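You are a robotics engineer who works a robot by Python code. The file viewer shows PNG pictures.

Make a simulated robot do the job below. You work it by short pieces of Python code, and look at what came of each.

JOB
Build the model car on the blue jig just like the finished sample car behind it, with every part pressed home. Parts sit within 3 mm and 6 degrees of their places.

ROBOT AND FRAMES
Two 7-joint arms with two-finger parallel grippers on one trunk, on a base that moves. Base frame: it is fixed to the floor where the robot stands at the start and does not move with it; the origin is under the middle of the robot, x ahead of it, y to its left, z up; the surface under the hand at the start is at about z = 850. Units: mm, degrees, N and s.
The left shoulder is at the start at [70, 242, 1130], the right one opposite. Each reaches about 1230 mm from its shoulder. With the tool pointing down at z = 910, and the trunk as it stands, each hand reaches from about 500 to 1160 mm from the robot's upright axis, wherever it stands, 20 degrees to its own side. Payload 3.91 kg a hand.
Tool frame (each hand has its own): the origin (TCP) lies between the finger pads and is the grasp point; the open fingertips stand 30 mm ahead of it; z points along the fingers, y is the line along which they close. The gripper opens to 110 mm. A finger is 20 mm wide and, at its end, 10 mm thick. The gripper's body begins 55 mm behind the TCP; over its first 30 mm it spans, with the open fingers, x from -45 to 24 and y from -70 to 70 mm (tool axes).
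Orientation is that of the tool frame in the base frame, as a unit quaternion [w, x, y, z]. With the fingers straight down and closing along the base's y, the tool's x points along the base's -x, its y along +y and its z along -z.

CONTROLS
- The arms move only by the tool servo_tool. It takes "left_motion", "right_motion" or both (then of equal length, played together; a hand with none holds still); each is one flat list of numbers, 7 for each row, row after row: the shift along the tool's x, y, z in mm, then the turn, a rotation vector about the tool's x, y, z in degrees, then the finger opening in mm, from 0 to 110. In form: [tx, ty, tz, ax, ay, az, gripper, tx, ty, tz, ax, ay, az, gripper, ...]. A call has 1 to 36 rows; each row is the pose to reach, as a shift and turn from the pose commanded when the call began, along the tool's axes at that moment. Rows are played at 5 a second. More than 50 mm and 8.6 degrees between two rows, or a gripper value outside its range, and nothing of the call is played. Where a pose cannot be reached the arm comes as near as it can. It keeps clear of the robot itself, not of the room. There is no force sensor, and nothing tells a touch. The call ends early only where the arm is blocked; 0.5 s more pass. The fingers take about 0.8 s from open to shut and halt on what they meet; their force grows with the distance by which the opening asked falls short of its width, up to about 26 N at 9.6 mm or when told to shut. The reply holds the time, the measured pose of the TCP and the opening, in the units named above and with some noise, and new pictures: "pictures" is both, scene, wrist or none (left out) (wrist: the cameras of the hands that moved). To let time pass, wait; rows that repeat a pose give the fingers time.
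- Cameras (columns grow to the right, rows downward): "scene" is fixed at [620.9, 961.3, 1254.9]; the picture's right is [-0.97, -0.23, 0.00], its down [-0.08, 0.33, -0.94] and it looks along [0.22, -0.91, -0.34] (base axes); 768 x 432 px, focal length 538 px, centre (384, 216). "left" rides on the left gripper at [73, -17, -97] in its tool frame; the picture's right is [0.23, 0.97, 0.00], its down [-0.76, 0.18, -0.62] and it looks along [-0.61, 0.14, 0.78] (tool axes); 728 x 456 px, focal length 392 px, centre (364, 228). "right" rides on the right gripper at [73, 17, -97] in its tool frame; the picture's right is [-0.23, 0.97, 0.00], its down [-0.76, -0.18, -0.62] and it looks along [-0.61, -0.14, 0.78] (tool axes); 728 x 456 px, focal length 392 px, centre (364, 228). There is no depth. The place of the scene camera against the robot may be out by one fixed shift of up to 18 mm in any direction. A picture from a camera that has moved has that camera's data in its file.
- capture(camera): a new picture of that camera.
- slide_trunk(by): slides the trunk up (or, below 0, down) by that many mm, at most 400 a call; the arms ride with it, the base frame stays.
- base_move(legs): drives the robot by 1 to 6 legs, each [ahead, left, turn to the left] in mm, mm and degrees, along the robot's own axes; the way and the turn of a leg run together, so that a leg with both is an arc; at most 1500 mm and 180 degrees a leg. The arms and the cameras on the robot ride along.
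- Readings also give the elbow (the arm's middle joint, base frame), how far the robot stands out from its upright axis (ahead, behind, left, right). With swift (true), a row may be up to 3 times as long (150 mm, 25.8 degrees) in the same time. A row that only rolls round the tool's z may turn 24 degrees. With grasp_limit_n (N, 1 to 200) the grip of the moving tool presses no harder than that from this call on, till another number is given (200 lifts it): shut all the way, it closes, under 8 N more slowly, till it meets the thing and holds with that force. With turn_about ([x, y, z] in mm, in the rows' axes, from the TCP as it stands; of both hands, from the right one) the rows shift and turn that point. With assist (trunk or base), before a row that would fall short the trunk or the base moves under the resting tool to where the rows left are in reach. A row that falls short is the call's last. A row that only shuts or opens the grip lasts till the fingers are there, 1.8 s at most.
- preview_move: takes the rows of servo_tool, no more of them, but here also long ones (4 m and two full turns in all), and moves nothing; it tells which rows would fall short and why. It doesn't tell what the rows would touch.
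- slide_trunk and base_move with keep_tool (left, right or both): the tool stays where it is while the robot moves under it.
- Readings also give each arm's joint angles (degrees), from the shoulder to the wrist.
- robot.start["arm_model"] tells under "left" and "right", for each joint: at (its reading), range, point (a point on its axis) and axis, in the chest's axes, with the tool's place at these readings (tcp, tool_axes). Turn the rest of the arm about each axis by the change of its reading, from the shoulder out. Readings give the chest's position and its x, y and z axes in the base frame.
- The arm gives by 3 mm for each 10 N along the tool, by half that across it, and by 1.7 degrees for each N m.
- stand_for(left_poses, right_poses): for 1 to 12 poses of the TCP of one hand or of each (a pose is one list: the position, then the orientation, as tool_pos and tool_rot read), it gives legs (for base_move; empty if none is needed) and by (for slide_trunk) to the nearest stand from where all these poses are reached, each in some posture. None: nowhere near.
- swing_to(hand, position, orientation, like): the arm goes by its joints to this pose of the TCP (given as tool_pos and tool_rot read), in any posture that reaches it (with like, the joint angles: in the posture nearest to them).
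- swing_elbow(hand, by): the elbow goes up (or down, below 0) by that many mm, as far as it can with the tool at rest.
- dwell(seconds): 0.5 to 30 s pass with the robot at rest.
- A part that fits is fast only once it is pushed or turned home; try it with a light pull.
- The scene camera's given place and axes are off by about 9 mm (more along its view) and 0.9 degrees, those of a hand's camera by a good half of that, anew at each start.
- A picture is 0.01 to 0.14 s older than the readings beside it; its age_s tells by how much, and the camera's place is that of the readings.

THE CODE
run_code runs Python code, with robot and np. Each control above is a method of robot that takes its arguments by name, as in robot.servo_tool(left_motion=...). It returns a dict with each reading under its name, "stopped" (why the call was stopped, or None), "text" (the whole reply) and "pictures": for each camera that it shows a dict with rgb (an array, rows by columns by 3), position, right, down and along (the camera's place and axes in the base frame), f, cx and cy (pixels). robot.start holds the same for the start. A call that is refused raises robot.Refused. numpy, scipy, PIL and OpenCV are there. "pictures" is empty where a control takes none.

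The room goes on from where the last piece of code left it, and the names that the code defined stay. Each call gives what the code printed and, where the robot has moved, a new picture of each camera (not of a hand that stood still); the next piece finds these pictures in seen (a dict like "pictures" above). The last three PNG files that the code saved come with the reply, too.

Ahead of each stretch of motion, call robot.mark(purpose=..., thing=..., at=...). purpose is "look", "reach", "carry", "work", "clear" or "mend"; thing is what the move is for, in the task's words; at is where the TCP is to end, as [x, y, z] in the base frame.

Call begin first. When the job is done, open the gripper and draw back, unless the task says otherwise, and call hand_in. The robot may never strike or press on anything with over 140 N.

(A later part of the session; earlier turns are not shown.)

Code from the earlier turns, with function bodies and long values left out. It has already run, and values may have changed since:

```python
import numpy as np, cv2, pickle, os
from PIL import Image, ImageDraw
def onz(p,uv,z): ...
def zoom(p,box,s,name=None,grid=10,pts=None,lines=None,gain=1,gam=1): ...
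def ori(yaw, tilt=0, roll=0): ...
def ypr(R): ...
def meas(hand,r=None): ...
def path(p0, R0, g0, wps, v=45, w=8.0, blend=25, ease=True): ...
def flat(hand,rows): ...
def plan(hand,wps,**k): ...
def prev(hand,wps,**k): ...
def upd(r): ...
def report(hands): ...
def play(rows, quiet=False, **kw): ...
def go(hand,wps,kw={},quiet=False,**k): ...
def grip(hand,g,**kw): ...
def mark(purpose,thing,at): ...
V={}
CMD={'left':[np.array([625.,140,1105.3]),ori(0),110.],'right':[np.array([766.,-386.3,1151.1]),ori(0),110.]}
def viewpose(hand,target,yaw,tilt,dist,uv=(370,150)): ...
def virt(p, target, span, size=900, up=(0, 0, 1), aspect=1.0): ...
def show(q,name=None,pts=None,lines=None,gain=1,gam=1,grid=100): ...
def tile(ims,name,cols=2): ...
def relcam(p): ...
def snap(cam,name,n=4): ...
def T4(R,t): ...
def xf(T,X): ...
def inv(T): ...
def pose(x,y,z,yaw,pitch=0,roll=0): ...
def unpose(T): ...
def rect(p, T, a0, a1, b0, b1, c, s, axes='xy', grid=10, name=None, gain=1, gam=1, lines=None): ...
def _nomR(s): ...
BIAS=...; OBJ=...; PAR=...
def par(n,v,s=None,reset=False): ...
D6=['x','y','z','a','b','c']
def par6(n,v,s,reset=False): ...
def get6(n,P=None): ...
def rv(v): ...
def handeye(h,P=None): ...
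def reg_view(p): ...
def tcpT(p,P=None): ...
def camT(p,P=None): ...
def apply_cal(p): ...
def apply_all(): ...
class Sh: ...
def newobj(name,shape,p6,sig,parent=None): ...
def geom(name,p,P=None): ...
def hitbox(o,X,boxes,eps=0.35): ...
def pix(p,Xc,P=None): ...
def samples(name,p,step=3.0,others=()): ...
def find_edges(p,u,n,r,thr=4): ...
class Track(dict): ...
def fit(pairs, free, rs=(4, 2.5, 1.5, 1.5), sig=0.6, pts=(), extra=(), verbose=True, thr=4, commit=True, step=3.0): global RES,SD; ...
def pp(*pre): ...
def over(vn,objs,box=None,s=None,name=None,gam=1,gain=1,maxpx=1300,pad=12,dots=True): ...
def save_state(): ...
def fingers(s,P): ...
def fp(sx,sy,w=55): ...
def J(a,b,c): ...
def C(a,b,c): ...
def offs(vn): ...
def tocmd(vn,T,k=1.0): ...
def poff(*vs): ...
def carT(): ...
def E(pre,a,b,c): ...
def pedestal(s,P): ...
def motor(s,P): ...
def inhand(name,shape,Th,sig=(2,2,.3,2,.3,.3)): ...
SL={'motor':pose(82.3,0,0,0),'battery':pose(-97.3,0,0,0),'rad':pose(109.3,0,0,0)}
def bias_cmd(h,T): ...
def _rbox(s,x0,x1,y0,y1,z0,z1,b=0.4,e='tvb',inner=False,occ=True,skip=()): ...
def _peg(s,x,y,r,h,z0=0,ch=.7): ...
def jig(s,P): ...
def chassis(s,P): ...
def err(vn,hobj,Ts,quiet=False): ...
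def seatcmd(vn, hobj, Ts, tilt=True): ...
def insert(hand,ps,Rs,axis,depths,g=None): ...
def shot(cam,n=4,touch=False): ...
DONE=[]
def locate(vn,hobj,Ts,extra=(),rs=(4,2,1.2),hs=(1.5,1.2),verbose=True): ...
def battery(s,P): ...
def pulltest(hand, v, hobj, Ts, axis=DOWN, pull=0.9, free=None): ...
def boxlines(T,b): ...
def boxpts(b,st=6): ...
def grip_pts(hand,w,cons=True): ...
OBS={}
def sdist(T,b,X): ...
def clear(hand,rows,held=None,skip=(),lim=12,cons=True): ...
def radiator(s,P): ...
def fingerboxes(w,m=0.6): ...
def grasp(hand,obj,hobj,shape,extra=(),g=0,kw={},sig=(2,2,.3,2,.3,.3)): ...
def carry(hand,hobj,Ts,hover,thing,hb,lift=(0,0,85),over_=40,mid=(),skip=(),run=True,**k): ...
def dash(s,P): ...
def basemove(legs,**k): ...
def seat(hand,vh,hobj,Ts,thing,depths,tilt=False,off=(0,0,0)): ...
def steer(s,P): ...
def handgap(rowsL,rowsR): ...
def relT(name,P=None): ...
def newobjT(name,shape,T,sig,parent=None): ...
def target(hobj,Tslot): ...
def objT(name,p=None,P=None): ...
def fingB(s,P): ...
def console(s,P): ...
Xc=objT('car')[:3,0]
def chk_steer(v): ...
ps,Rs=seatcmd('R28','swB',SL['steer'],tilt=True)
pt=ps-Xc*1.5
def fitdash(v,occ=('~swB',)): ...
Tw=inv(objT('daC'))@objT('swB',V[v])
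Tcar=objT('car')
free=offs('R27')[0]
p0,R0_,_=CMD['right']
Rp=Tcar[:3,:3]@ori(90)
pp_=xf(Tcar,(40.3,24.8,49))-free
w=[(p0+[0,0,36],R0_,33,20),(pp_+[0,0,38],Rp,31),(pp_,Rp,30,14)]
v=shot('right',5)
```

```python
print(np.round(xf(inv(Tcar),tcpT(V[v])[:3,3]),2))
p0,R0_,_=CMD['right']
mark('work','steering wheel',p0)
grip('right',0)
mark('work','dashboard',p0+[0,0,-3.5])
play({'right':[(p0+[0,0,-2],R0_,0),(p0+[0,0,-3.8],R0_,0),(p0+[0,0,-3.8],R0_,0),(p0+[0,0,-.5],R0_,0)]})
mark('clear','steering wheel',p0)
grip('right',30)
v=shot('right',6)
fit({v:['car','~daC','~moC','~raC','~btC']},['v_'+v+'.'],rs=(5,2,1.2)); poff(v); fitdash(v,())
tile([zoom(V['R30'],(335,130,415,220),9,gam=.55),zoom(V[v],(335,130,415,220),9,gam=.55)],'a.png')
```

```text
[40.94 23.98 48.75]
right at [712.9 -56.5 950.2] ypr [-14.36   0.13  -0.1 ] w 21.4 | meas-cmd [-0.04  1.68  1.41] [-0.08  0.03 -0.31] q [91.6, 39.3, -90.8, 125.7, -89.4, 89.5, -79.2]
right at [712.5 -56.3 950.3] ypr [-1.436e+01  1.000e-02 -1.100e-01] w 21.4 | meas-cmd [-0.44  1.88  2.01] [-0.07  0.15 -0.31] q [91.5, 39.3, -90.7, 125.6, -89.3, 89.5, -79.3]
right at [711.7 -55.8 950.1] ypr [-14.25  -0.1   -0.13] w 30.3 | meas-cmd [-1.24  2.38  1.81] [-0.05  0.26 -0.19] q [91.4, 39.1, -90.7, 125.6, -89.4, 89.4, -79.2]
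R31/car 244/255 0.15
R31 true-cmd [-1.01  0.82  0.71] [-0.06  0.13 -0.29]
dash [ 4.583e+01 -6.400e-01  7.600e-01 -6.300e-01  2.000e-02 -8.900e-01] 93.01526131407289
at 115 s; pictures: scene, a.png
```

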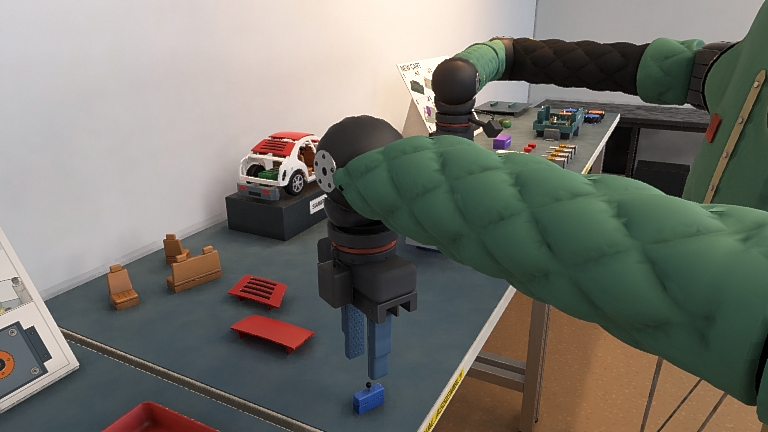

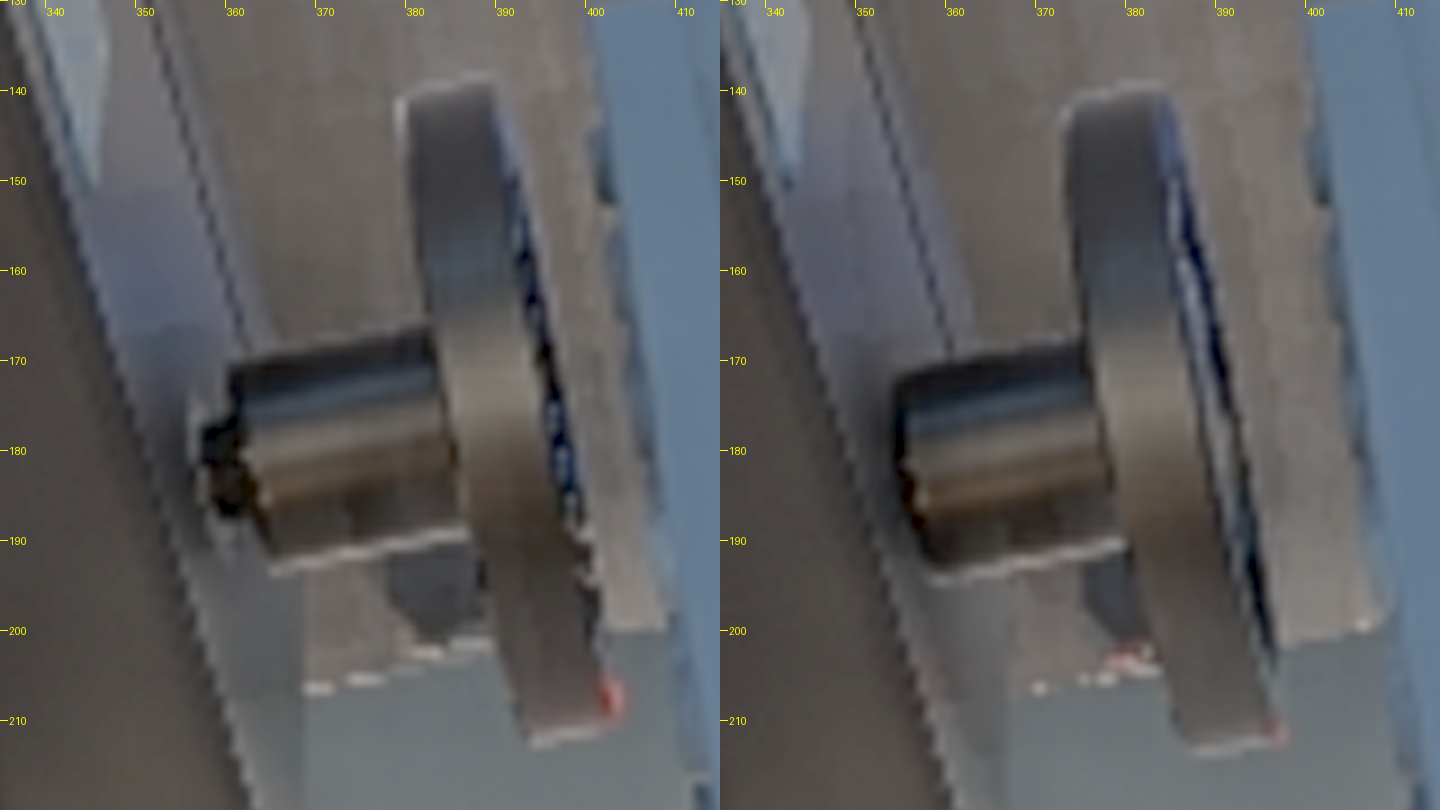

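```python
newobjT('swC',steer,T4(SL['steer'][:3,:3],(-4.7-11.3,23.9,29.5)),[1.5,.5,.5,3,3,5],'daC'); OBJ['swC']['fat']=1
par6('daC',[46.3,0,0.2,0,0,0],[.5,.5,.5,.5,2,.5],reset=True)
OBS['car'][1].append((30,42,12,36,17,42)); DONE.append('swC'); save_state()
fit({'L27':['coT'],'L0':['coT'],'S3':['coT']},['co.','coT.','v_L27.'],rs=(4,2,1.2)); pp('co.','coT.'); poff('L27')
p0,R0_,_=CMD['right']
wr=[(p0+[0,0,45],R0_,32,25),((755,-240,1060),ori(-104,0),110)]
print(prev('right',wr))
mark('reach','body shell',wr[-1][0])
go('right',wr)
vr=shot('right',8); print(vr)
c_=get6('coT'); p,R=tocmd('L27',T4(ori(c_[3]),xf(objT('coT'),(3.5,0,41))))
mark('reach','console',p)
go('left',[(p+[0,0,22],R,28),(p,R,24,18)],blend=8)
v0,v=grasp('left','coT','coH',console)
over(v,['coH'],name='a.png',maxpx=900,gam=.7)
```

```text
L27/coT 67/67 0.09 | L0/coT 23/23 0.22 | S3/coT 23/23 0.13
co. l=16.86(0.14) w=5.96(0.05) h=20.31(0.37) kz=27.74(0.49) kr=2.83(0.11)
coT. x=737.16(0.18) y=485.56(0.24) z=849.52(0.17) a=49.57(0.27) b=-0.00(0.01) c=-0.00(0.01)
L27 true-cmd [-2.56  1.25 -0.35] [ 0.    0.06 -0.14]
(15, 'every row is in reach')
right at [ 752.9 -240.  1059.2] ypr [-1.0438e+02 -1.0000e-02 -5.7000e-01] w 110.1 | meas-cmd [-2.1  0.  -0.8] [ 0.15  0.55 -0.38] q [101.3, 57.5, -88.6, 122.5, -78.8, 95.7, -10.0]
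R32
left at [740.7 488.2 890.6] ypr [ 4.98e+01 -2.60e-01 -1.00e-02] w 23.8 | meas-cmd [-1.3   1.23 -0.27] [-0.2   0.22  0.09] q [79.5, 80.1, -84.1, 118.6, -93.8, 86.7, -91.7]
L28/coT 81/82 0.13
L28 true-cmd [-2.37  0.78  0.5 ] [-0.12  0.12  0.04]
left at [741.4 488.4 891.4] ypr [49.8   0.11 -0.3 ] w 10.9 | meas-cmd [-0.6   1.43  0.53] [-0.11 -0.25  0.09] q [79.4, 80.3, -84.0, 118.8, -94.1, 86.4, -91.6]
L28 L29 before [ 3.1700e+00  4.8000e-01  4.1850e+01 -1.7982e+02  1.3000e-01 -1.7997e+02]
L29/coH 40/40 0.15
coH. x=3.62(0.16) y=-0.16(0.12) z=41.82(0.26) a=-180.56(0.57) b=0.17(0.27) c=-180.23(0.22)
at 120 s; pictures: scene, right, left, a.png
```

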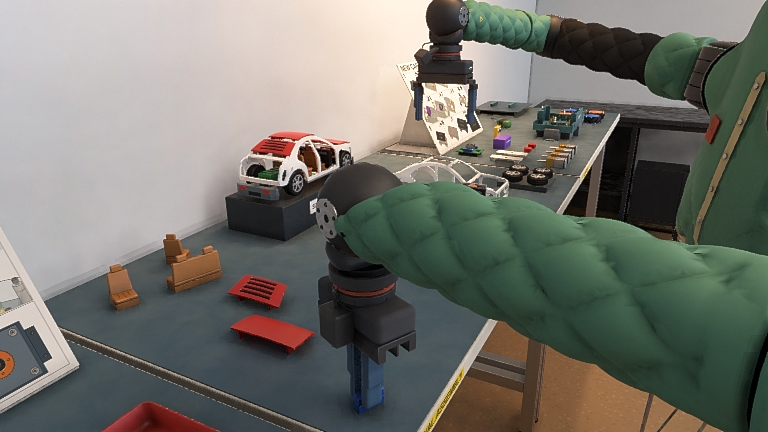

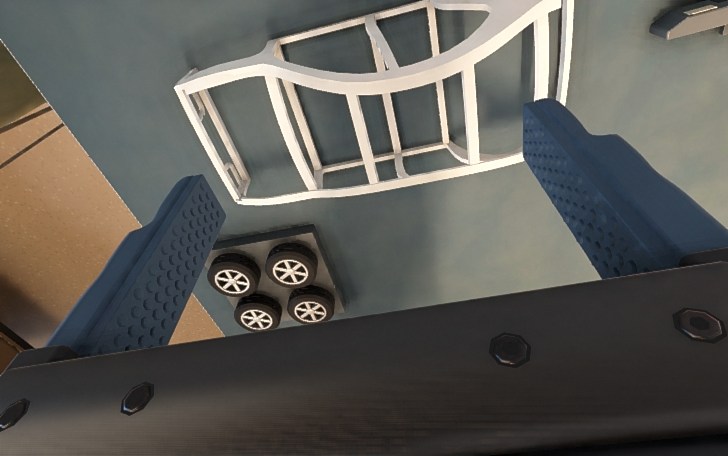

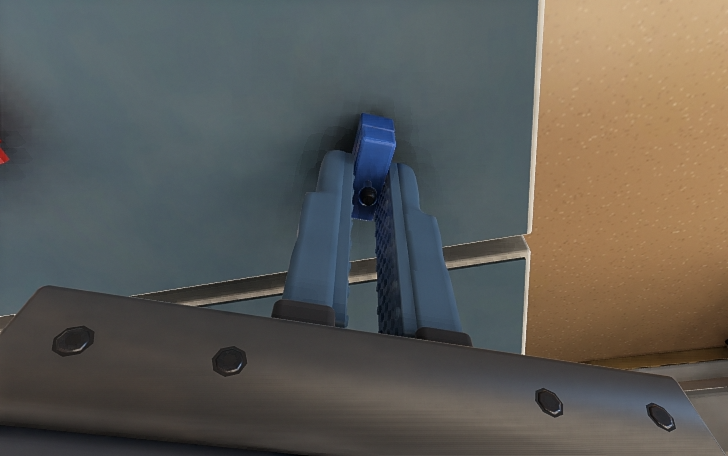

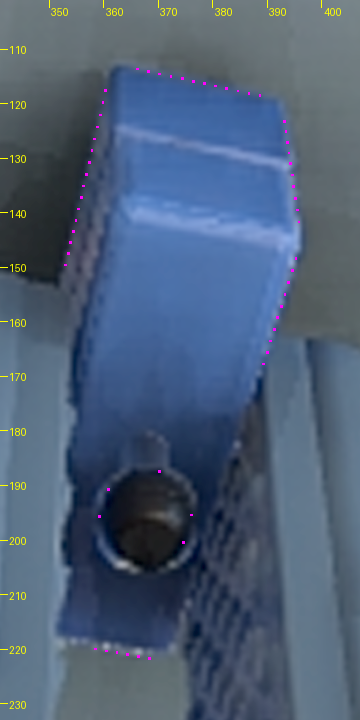

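```python
BIAS['left']=np.array([-1.2,0.5,0.1])
SL['console']=pose((PAR['ch.cx0']+PAR['ch.cx1'])/2,0,0,180)
vh=carry('left','coH',SL['console'],12.5,'console',(-17,17,-6,6,0,20),lift=(0,-10,100),mid=[((712,90,1008),ori(72),0)],over_=58)
if vh: over(vh,['car','coH','daC','~swC','~btC','~moC'],name='a.png',maxpx=1400,gam=.7)
```

```text
to [695.2 -30.4 942.8] [75.4 -0.2  0.1]
(18, 'every row is in reach')
clearance (17 rows): {('held', 'car'): (2.9, 15), ('fingers', 'car'): (2.0, 16)}
left at [693.1 -28.7 953.7] ypr [75.3   0.12  0.34] w 10.8 | meas-cmd [-2.06  1.67 -1.57] [ 0.35  0.17 -0.09] q [86.6, 29.0, -84.8, 123.3, -90.8, 94.7, -10.6]
L30/coH 20/20 0.13
coH. x=4.05(0.26) y=-0.20(0.12) z=41.86(0.29) a=-180.22(0.68) b=0.09(0.29) c=-180.09(0.24)
L30/car 185/192 0.12
L30 true-cmd [-1.5   1.08 -2.12] [ 0.15  0.04 -0.18]
L30 part in slot frame [ 0.16  0.45 10.24 -0.51 -0.05  0.21]
at 125 s; pictures: scene, left, a.png
```

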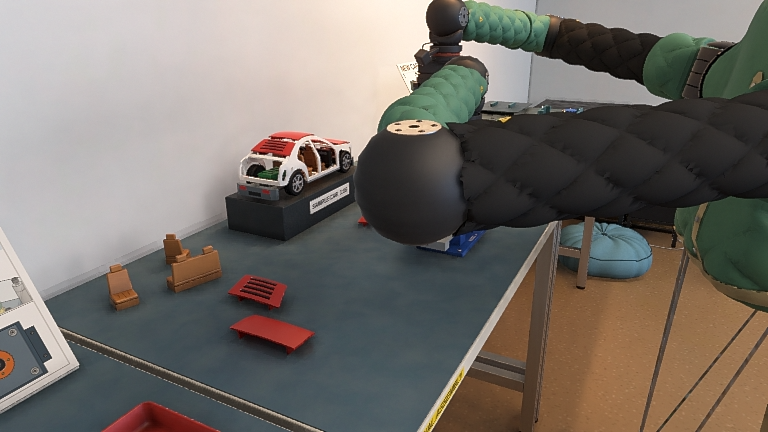

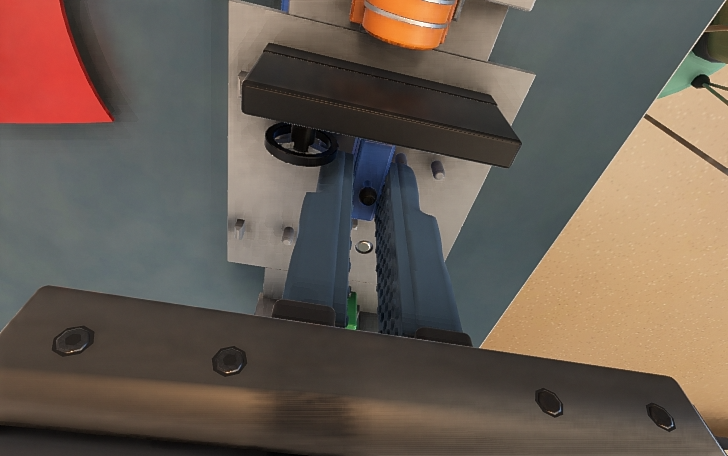

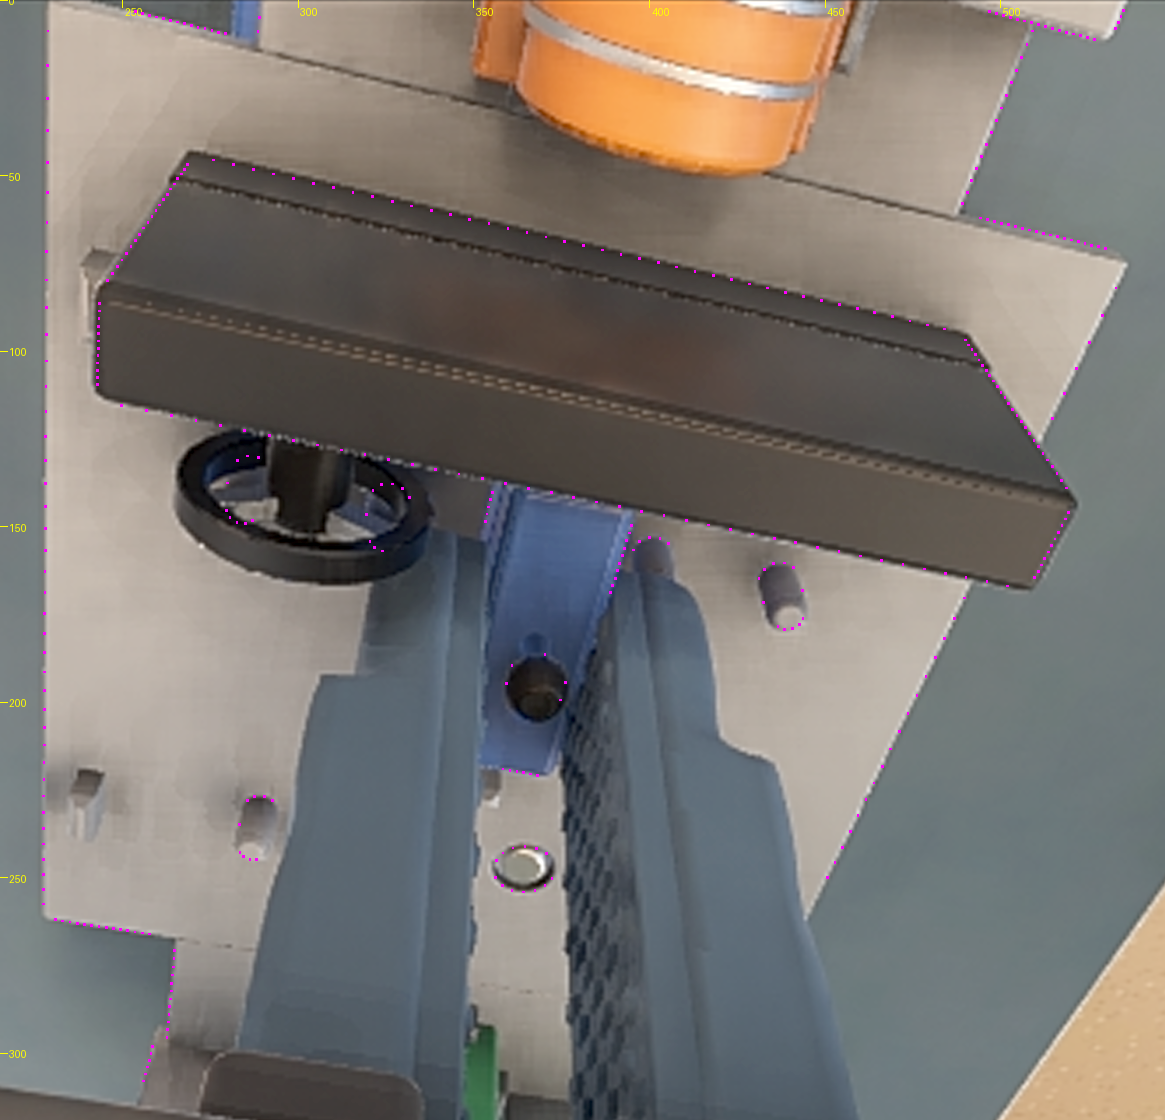

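```python
par6('coH',[3.7,-.18,41.83,-180.3,.12,-180.1],[.15,.3,.2,.5,.3,.3],reset=True)
err('L30','coH',SL['console'])
v=seat('left','L30','coH',SL['console'],'console',[9,7,4.5,2,-1,-4,-4])
over(v,['car','coH','~daC','~swC','~btC','~moC'],name='a.png',maxpx=1100,gam=.7)
```

```text
L30 part in slot frame [ 0.51  0.46 10.27 -0.43 -0.09  0.2 ]
left at [692.9 -28.4 942.8] ypr [7.587e+01 7.000e-02 9.000e-02] w 10.8 | meas-cmd [-2.58  2.58  1.79] [ 0.25 -0.06  0.05] q [85.8, 29.0, -85.3, 123.3, -91.9, 94.2, -10.2]
L31/coH 10/10 0.40
coH. x=3.73(0.12) y=-0.07(0.16) z=41.86(0.17) a=-180.37(0.49) b=0.09(0.27) c=-180.18(0.27)
L31/car 172/197 0.13 | L31/jig 2/2 0.63
L31 true-cmd [-1.72  1.33  1.8 ] [-0.18  0.03 -0.13]
L31 part in slot frame [-0.07  0.32 -0.1   0.12  0.26  0.03]
give 3.91
left at [693.1 -28.4 942.9] ypr [ 7.587e+01 -2.000e-02  1.600e-01] w 10.8 | meas-cmd [-2.38  2.58 -2.92] [0.17 0.03 0.05] q [85.9, 29.0, -85.2, 123.3, -91.8, 94.2, -10.1]
L32/coH 11/11 0.52
coH. x=3.73(0.12) y=-0.08(0.15) z=41.86(0.17) a=-180.40(0.48) b=0.09(0.27) c=-180.18(0.27)
L32/car 170/194 0.14 | L32/jig 2/2 0.47
L32 true-cmd [-1.57  1.31 -2.9 ] [-0.18  0.16 -0.12]
L32 part in slot frame [-0.08  0.24  0.01  0.16  0.3   0.15]
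pull held by 0.79 mm of 0.90
at 127 s; pictures: scene, left, a.png
```

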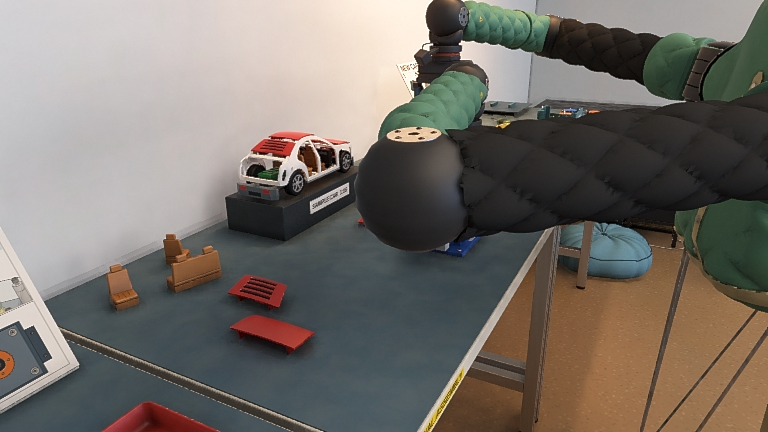

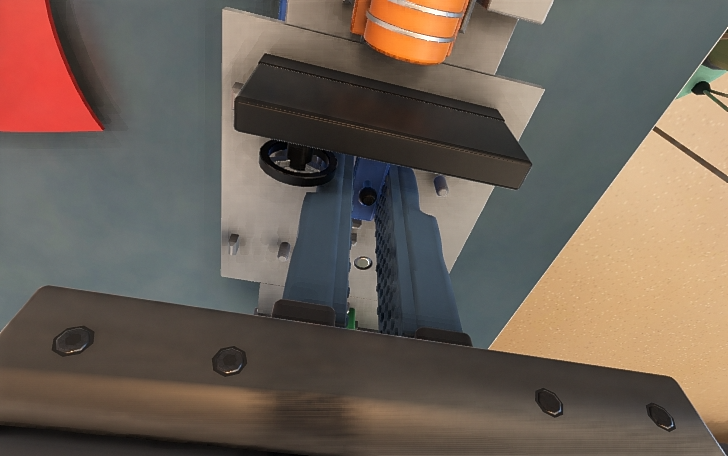

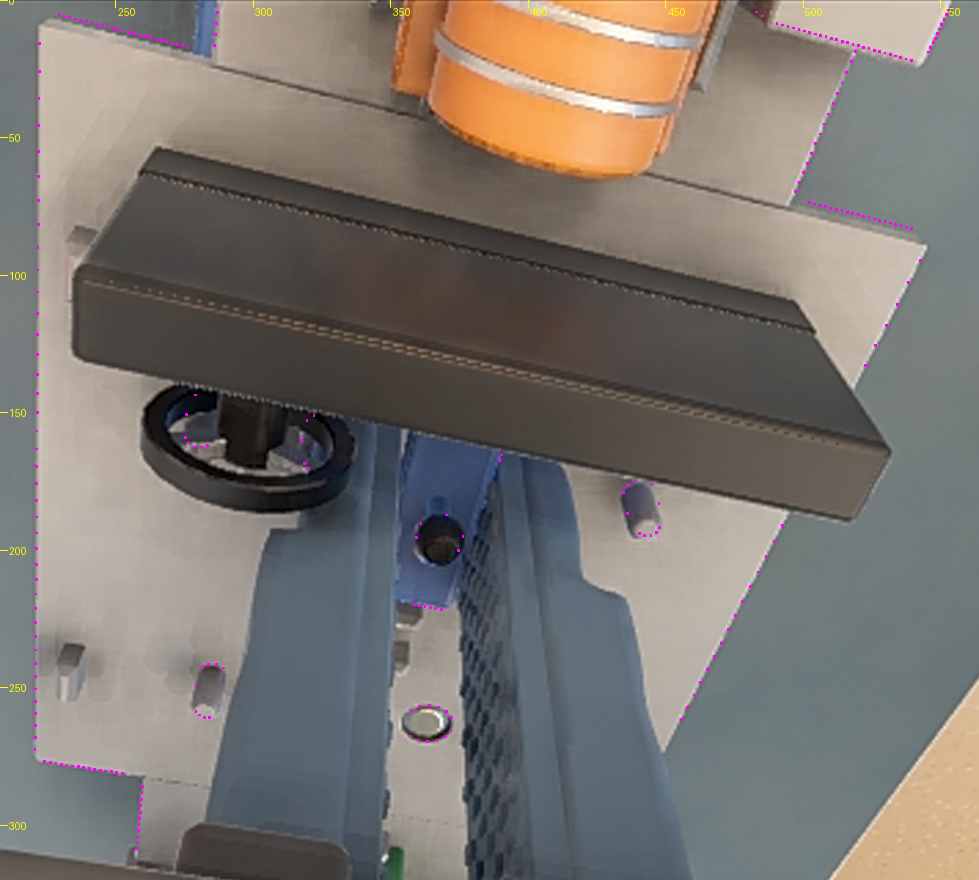

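```python
import time
for n in ['L19','L20','L21','L22','L23','L24','L25','L26','L27','L28','L29','L30','L31','L32','R32']:
    p=V[n]; print(n,np.round(p['cmd'][0]),np.round(ypr(p['cmd'][1])),p['w'])
Image.fromarray(V['L19']['rgb']).resize((1456,912),Image.LANCZOS).save('a.png')
Image.fromarray(V['L32']['rgb']).resize((1456,912),Image.LANCZOS).save('b.png')
Image.fromarray(V['S8']['rgb']).resize((1536,864),Image.LANCZOS).save('c.png')
```

```text
L19 [985. 335. 985.] [-12.  -0.   0.] 69.8
L20 [1107.  336.  985.] [-12.  -0.   0.] 69.8
L21 [1004.  377.  915.] [90. -0.  0.] 24.0
L22 [1005.  377.  886.] [90.  0. -0.] 18.0
L23 [1005.  377.  886.] [90.  0. -0.] 6.7
L24 [859. 210. 993.] [ 60.  -0. -60.] 6.7
L25 [859. 210. 993.] [ 60.  -0. -60.] 6.7
L26 [859. 210. 993.] [ 60.  -0. -60.] 19.8
L27 [741. 487. 936.] [49. -0.  0.] 33.9
L28 [742. 487. 891.] [50.  0. -0.] 23.8
L29 [742. 487. 891.] [50.  0. -0.] 10.9
L30 [695. -30. 955.] [75. -0.  0.] 10.8
L31 [695. -31. 941.] [76. -0.  0.] 10.8
L32 [695. -31. 946.] [76. -0.  0.] 10.8
R32 [ 755. -240. 1060.] [-104.   -0.    0.] 110.1
at 127 s; pictures: a.png, b.png, c.png
```

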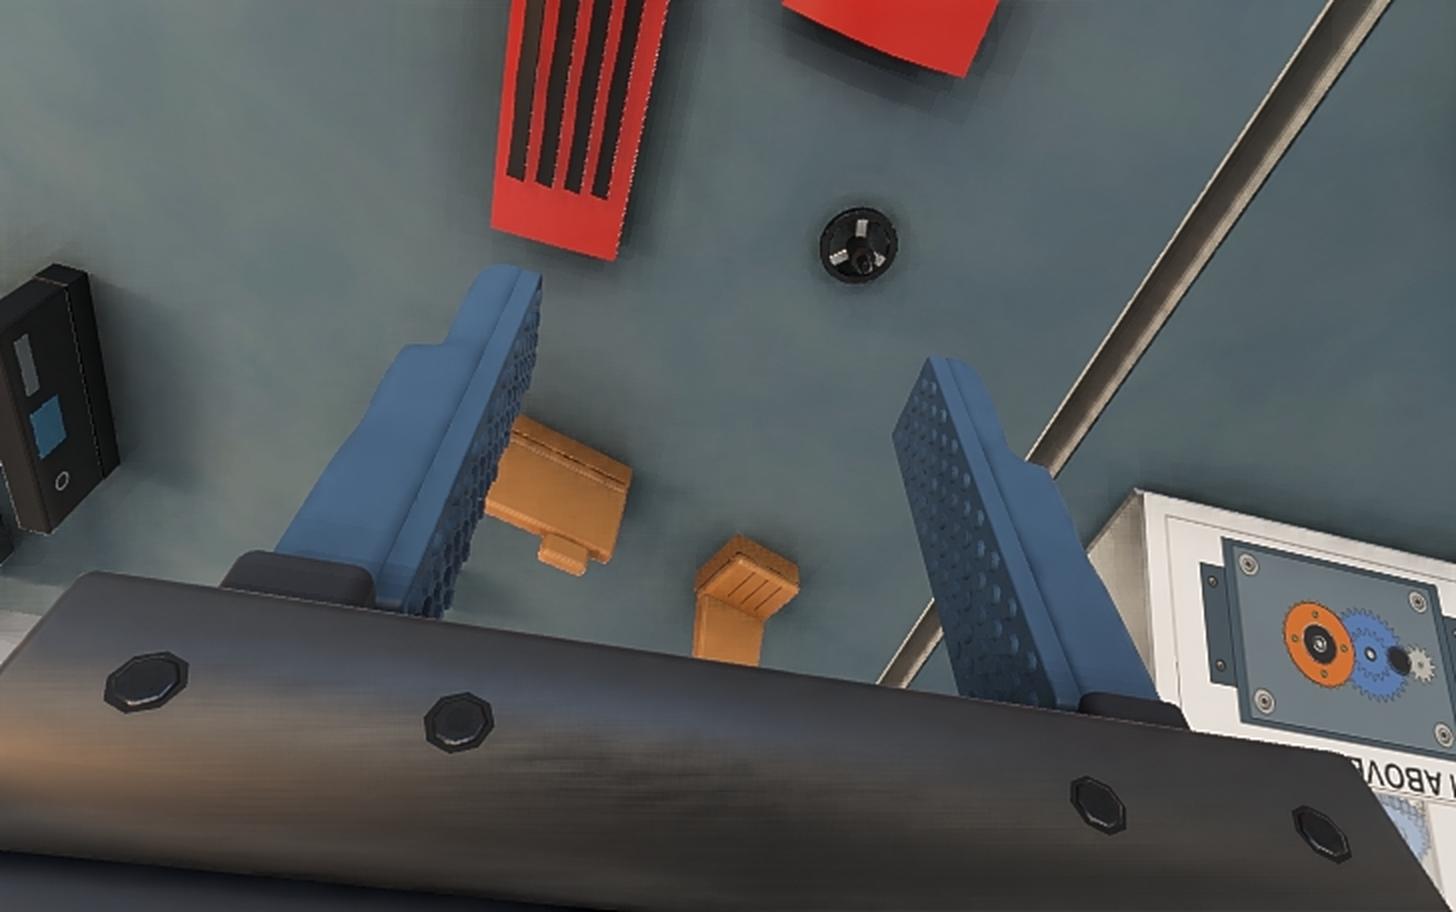

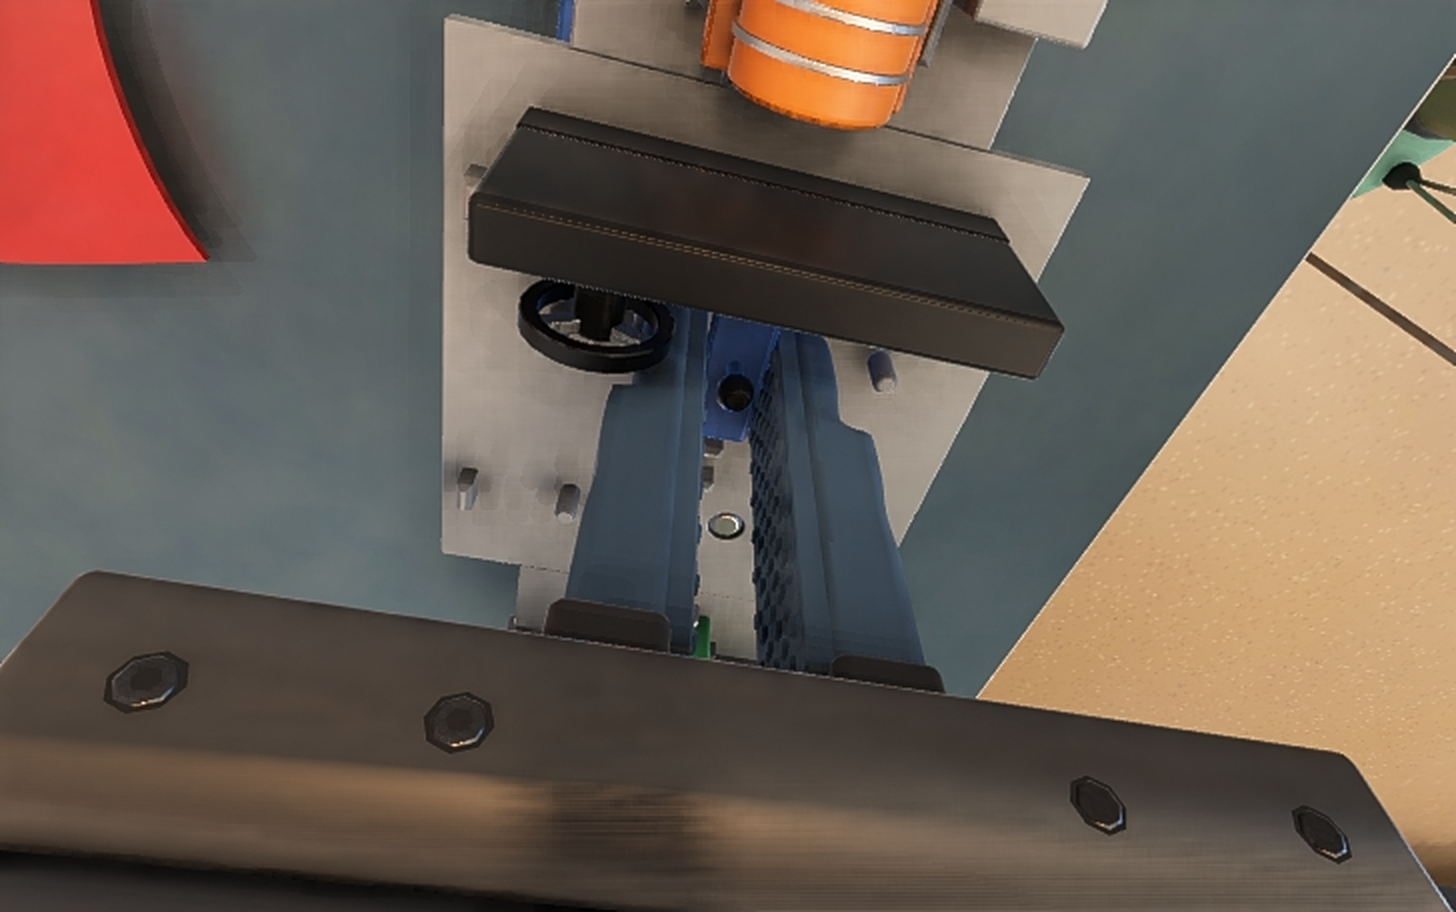

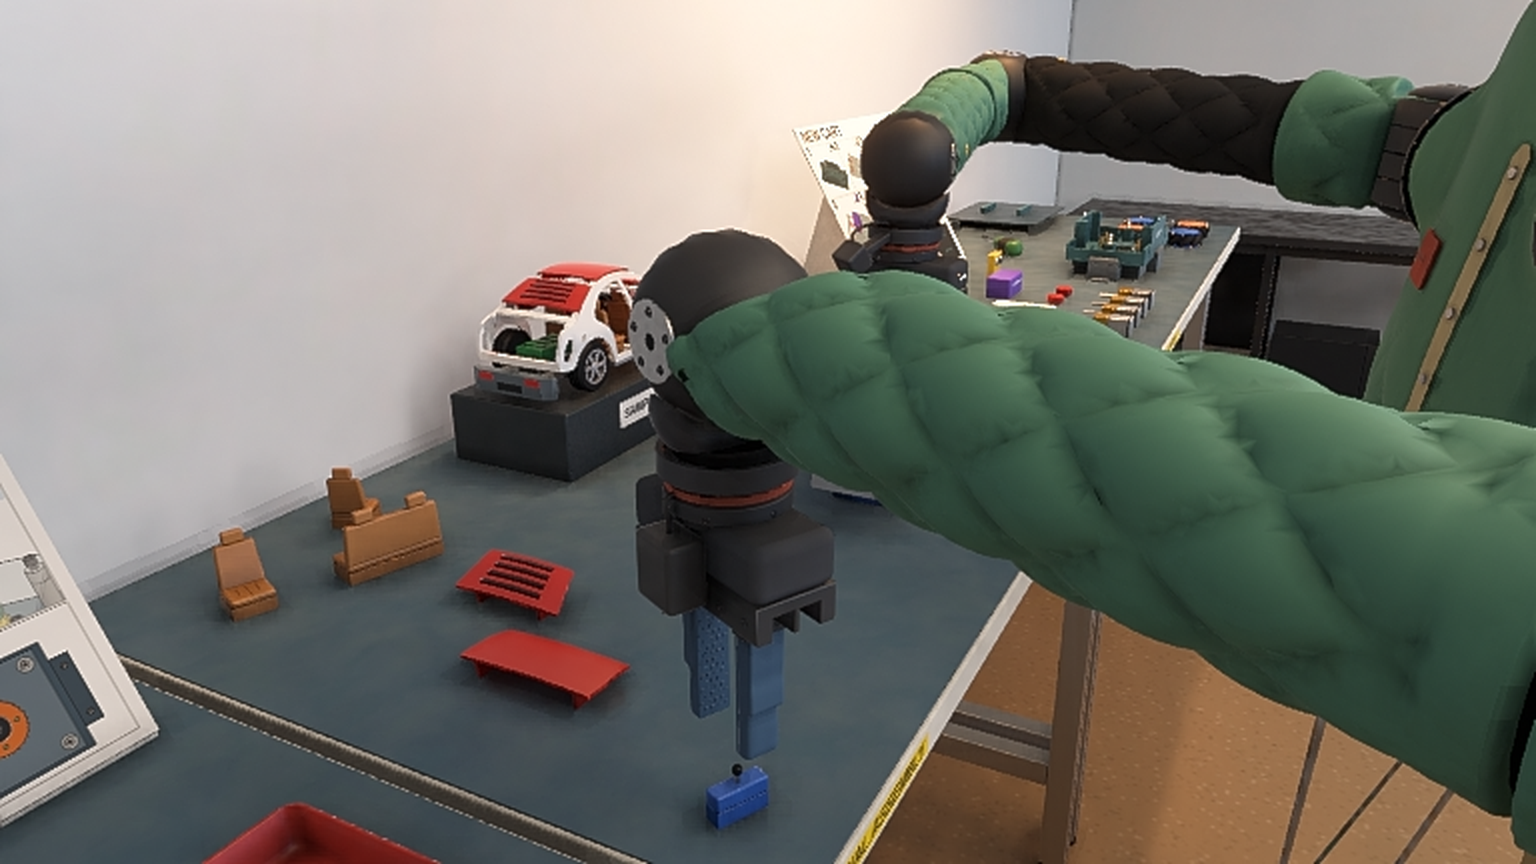

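```python
zoom(V['S8'],(95,225,235,320),9,'a.png',gam=1.0)
Image.fromarray(V['L20']['rgb']).resize((1456,912),Image.LANCZOS).save('b.png')
zoom(V['L19'],(230,195,420,345),7,'c.png')
```

```text
at 127 s; pictures: a.png, b.png, c.png
```

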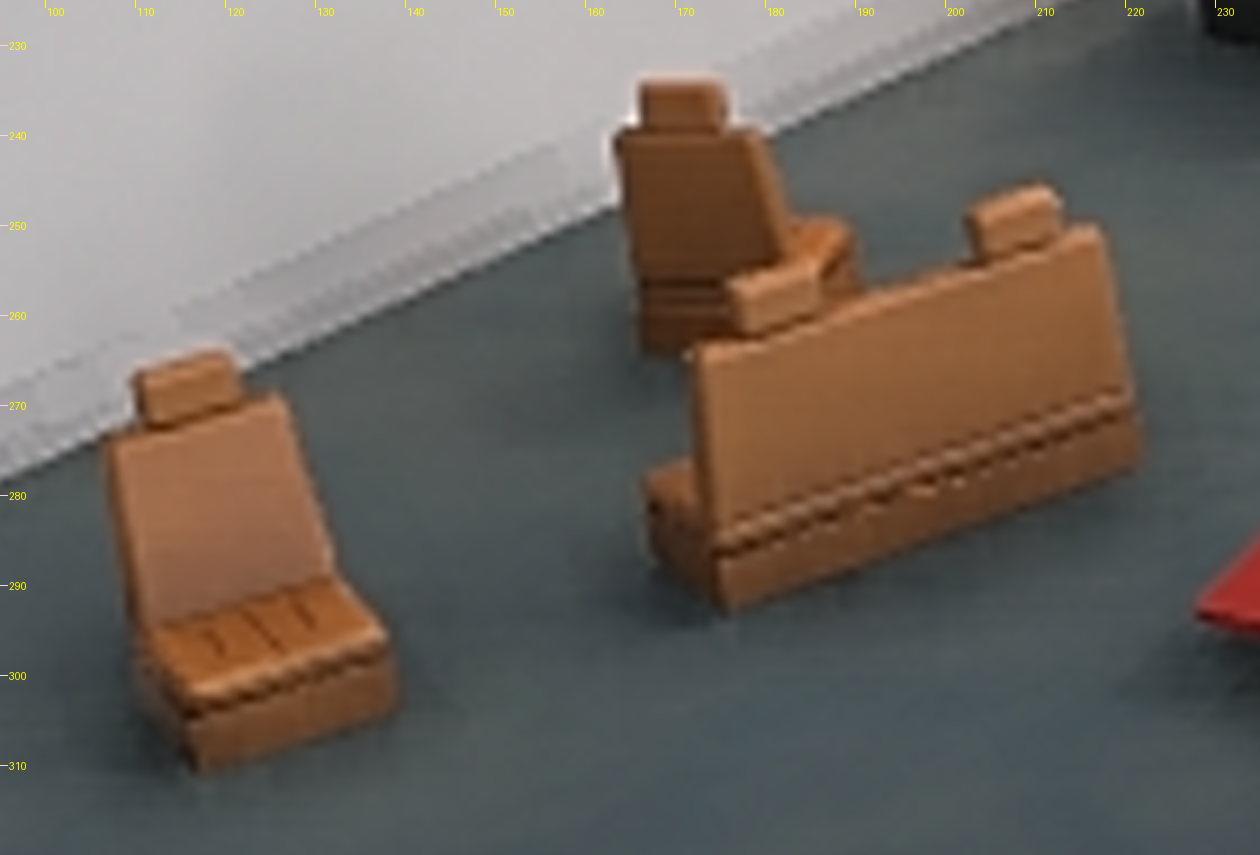

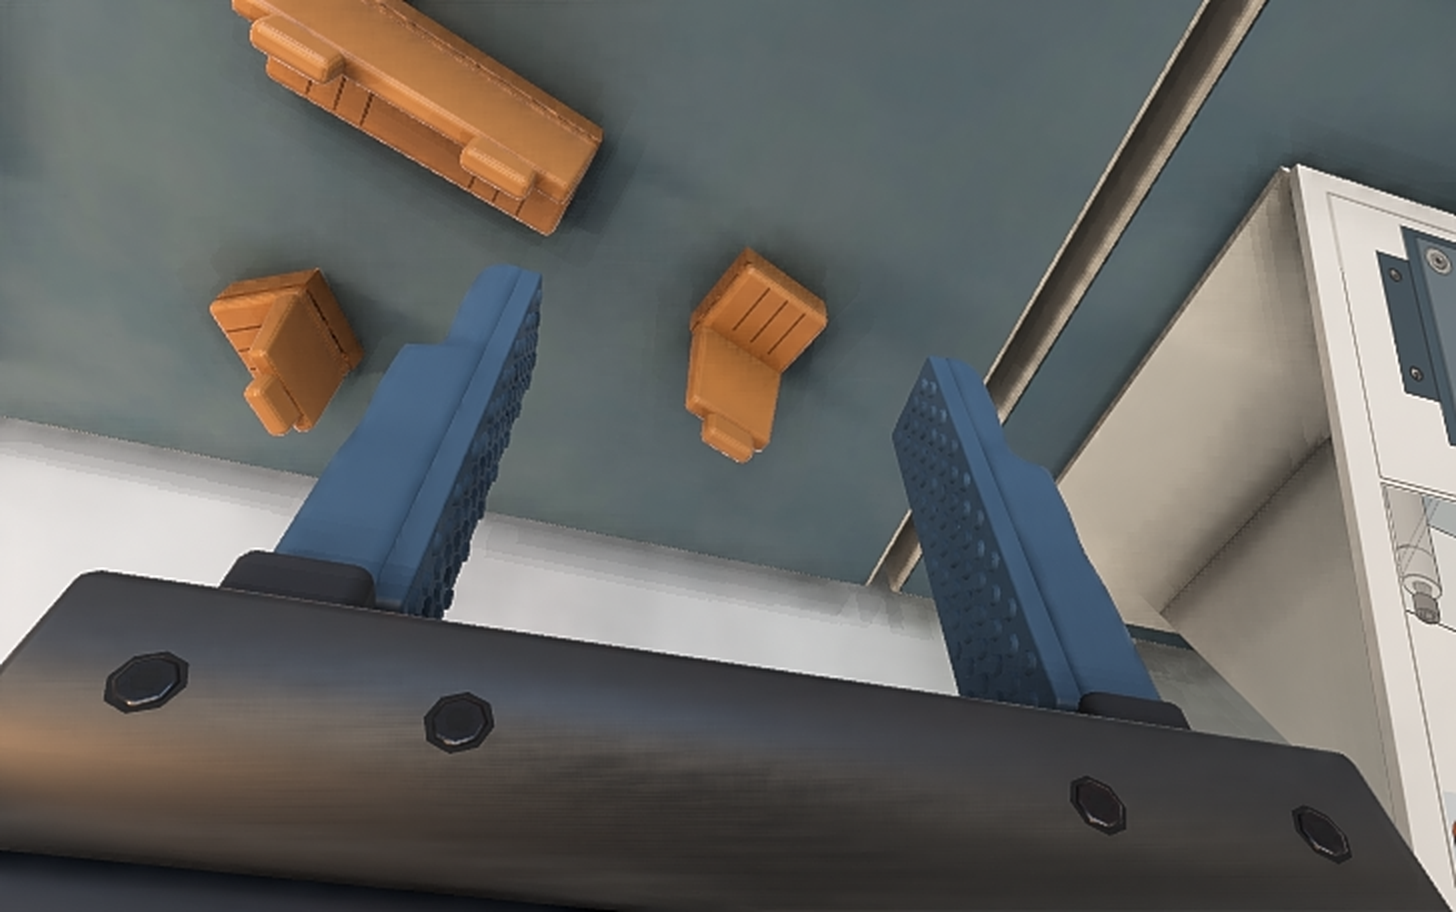

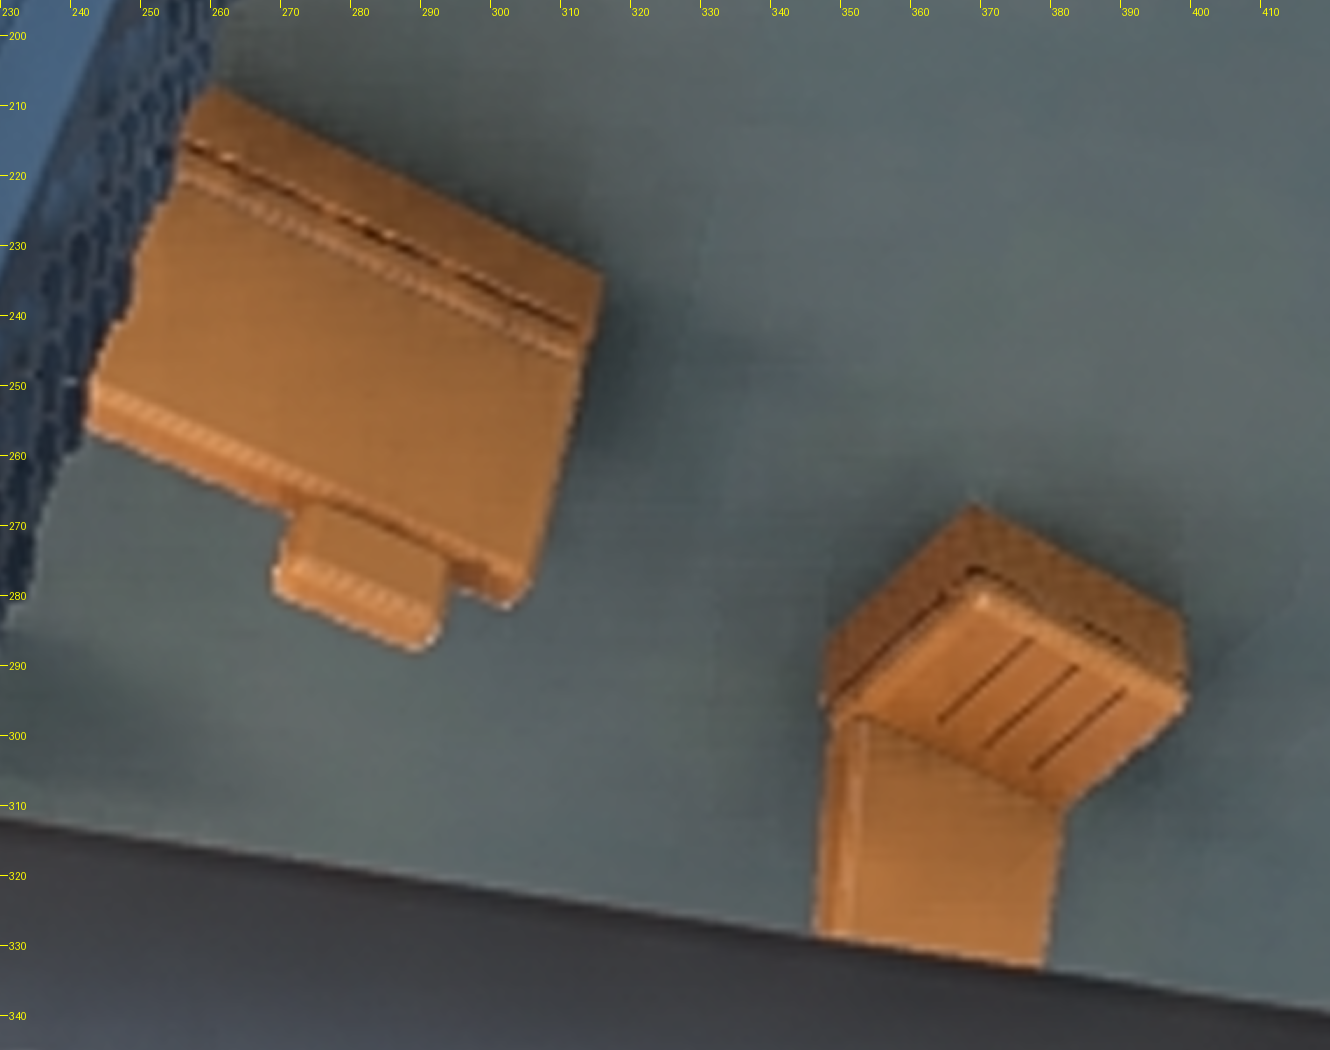

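```python
def _sub(s,T,fn,nz=4):
    t=Sh(xf(inv(T),np.array(s.cam))); t.p=s.p; fn(t)
    if t.S:
        S=xf(T,np.array(t.S,float))
        for (a,b),l in zip(S,t.lab): s.line(tuple(a),tuple(b),l)
    for b in t.occ:
        zs=np.linspace(b[4],b[5],nz+1)
        for z0,z1 in zip(zs,zs[1:]):
            zm=(z0+z1)/2; lo=xf(T,np.array([b[0],b[2],zm])); hi=xf(T,np.array([b[1],b[3],zm])); h=(z1-z0)/2+.36; zc=(lo[2]+hi[2])/2
            s.occ.append((lo[0]+.2,hi[0]-.2,lo[1],hi[1],zc-h+(.4 if z0==zs[0] else 0),zc+h-(.6 if z1==zs[-1] else 0)))
Sh.sub=_sub
for k,v_,sg in [('L',15,1),('W',16,1),('h0',11,1),('h1',16,1),('bc',1.5,.5),('bx',-12.5,2),('bt',3.5,.7),('lean',5,3),('bh',49,2),('bb',1.5,.5),('hw',8.5,1),('ht',3,.6),('hh',57,2),('hx',0,.7),('bw',16,.7),('WB',40,1),('hy',24,1.5),('bwB',40,1)]: par('st.'+k,v_,sg)
def _seat(s,P,W,bw,hys):
    L=P['st.L']
    s.rbox(-L,L,-W,W,0,P['st.h0'],b=.5,e='vb')
    s.poly([(-L,-W,P['st.h0']),(L,-W,P['st.h0']),(L,W,P['st.h0']),(-L,W,P['st.h0'])],lab='x')
    s.rbox(-L,L,-W,W,P['st.h0']-1,P['st.h1'],b=P['st.bc'],e='t')
    T=pose(P['st.bx'],0,30,0,-P['st.lean'],0)
    def f(t):
        t.rbox(-P['st.bt'],P['st.bt'],-bw,bw,-14,P['st.bh']-30,b=P['st.bb'],e='tv')
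        for y in hys: t.rbox(P['st.hx']-P['st.ht'],P['st.hx']+P['st.ht'],y-P['st.hw'],y+P['st.hw'],P['st.bh']-30,P['st.hh']-30,b=P['st.bb'],e='tv')
    s.sub(T,f)
def seatS(s,P): _seat(s,P,P['st.W'],P['st.bw'],[0])
def benchS(s,P): _seat(s,P,P['st.WB'],P['st.bwB'],[-P['st.hy'],P['st.hy']])
print(xf(pose(0,0,0,0,-5,0),np.array([0,0,10.])))
tz=849.5
for n,uv in [('L19',(369.5,267)),('L19',(399,283)),('L19',(348,287)),('L20',(373.5,124)),('L20',(160,134)),('L20',(182,177)),('L20',(301,64)),('L19',(316,234))]:
    print(n,uv,np.round(onz(V[n],uv,tz),1))
for uv in [(117,310.5),(139,304),(175.5,293),(221.5,276.5),(167.5,286),(166,264)]: print(uv,np.round(onz(V['S8'],uv,tz),1))
```

```text
[-0.87155743  0.          9.96194698]
L19 (369.5, 267) [1130.2  344.3  849.5]
L19 (399, 283) [1148.6  370.   849.5]
L19 (348, 287) [1154.6  326.6  849.5]
L20 (373.5, 124) [1131.1  342.6  849.5]
L20 (160, 134) [1141.2  207.5  849.5]
L20 (182, 177) [1172.8  213.   849.5]
L20 (301, 64) [1096.2  300.2  849.5]
L19 (316, 234) [1096.1  302.2  849.5]
(117, 310.5) [1147.2  370.7  849.5]
(139, 304) [1128.   346.9  849.5]
(175.5, 293) [1094.7  304.4  849.5]
(221.5, 276.5) [1053.5  237.2  849.5]
(167.5, 286) [1120.5  286.8  849.5]
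(166, 264) [1171.3  215.6  849.5]
at 127 s; pictures: none, as the robot has not moved
```

```python
sg=[3,3,.4,4,.05,.05]
newobj('s1T',seatS,[1151.6,348,tz,144,0,0],sg); newobj('s2T',seatS,[1159.6,195,tz,-80,0,0],sg); newobj('beT',benchS,[1087,261,tz,-32.8,0,0],sg)
O=['s1T','s2T','beT']
pairs={'L20':O,'L19':O,'S8':O}
fit(pairs,['s1T.','s2T.','beT.','v_L19.','v_L20.'],rs=(4,3,2))
fit(pairs,['s1T.','s2T.','beT.','v_L19.','v_L20.','st.'],rs=(3,2,1.5,1.2),thr=3)
pp('s1T.','s2T.','beT.','st.','v_L19.','v_L20.')
over('L20',O,(95,0,425,240),name='a.png'); over('L19',O,(230,195,420,345),name='b.png'); over('S8',O,(95,225,235,320),name='c.png')
```

```text
L20/s1T 49/56 0.27 | L20/s2T 55/59 0.25 | L20/beT 66/88 0.80 | L19/s1T 27/27 0.15 | L19/beT 44/47 0.45 | S8/s1T 24/24 0.78 | S8/s2T 11/11 0.46 | S8/beT 36/37 0.46
L20/s1T 50/55 0.07 | L20/s2T 51/58 0.14 | L20/beT 81/96 0.41 | L19/s1T 27/27 0.09 | L19/beT 42/46 0.21 | S8/s1T 25/26 0.54 | S8/s2T 12/13 0.38 | S8/beT 36/40 0.34
s1T. x=1151.25(0.39) y=347.92(0.37) z=849.23(0.32) a=144.47(0.50) b=0.00(0.05) c=0.00(0.05)
s2T. x=1159.03(0.47) y=196.58(0.58) z=849.50(0.37) a=-78.89(0.58) b=0.01(0.05) c=0.00(0.05)
beT. x=1087.72(0.35) y=260.64(0.46) z=849.06(0.30) a=-32.91(0.25) b=-0.01(0.05) c=0.00(0.05)
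st. L=15.17(0.17) W=16.11(0.15) h0=11.00(1.00) h1=15.54(0.66) bc=1.54(0.49) bx=-12.72(0.20) bt=3.66(0.32) lean=4.50(0.76) bh=48.95(0.46) bb=1.58(0.42) hw=8.25(0.18) ht=2.15(0.32) hh=58.84(0.46) hx=-1.44(0.26) bw=15.00(0.23) WB=39.90(0.19) hy=22.61(0.21) bwB=38.94(0.24)
v_L19. x=-0.12(0.48) y=-0.22(0.42) z=-0.26(0.47) a=-0.01(0.11) b=0.01(0.10) c=-0.06(0.10)
v_L20. x=-0.43(0.36) y=0.94(0.38) z=-0.17(0.47) a=0.05(0.10) b=0.13(0.10) c=0.05(0.10)
at 127 s; pictures: a.png, b.png, c.png
```

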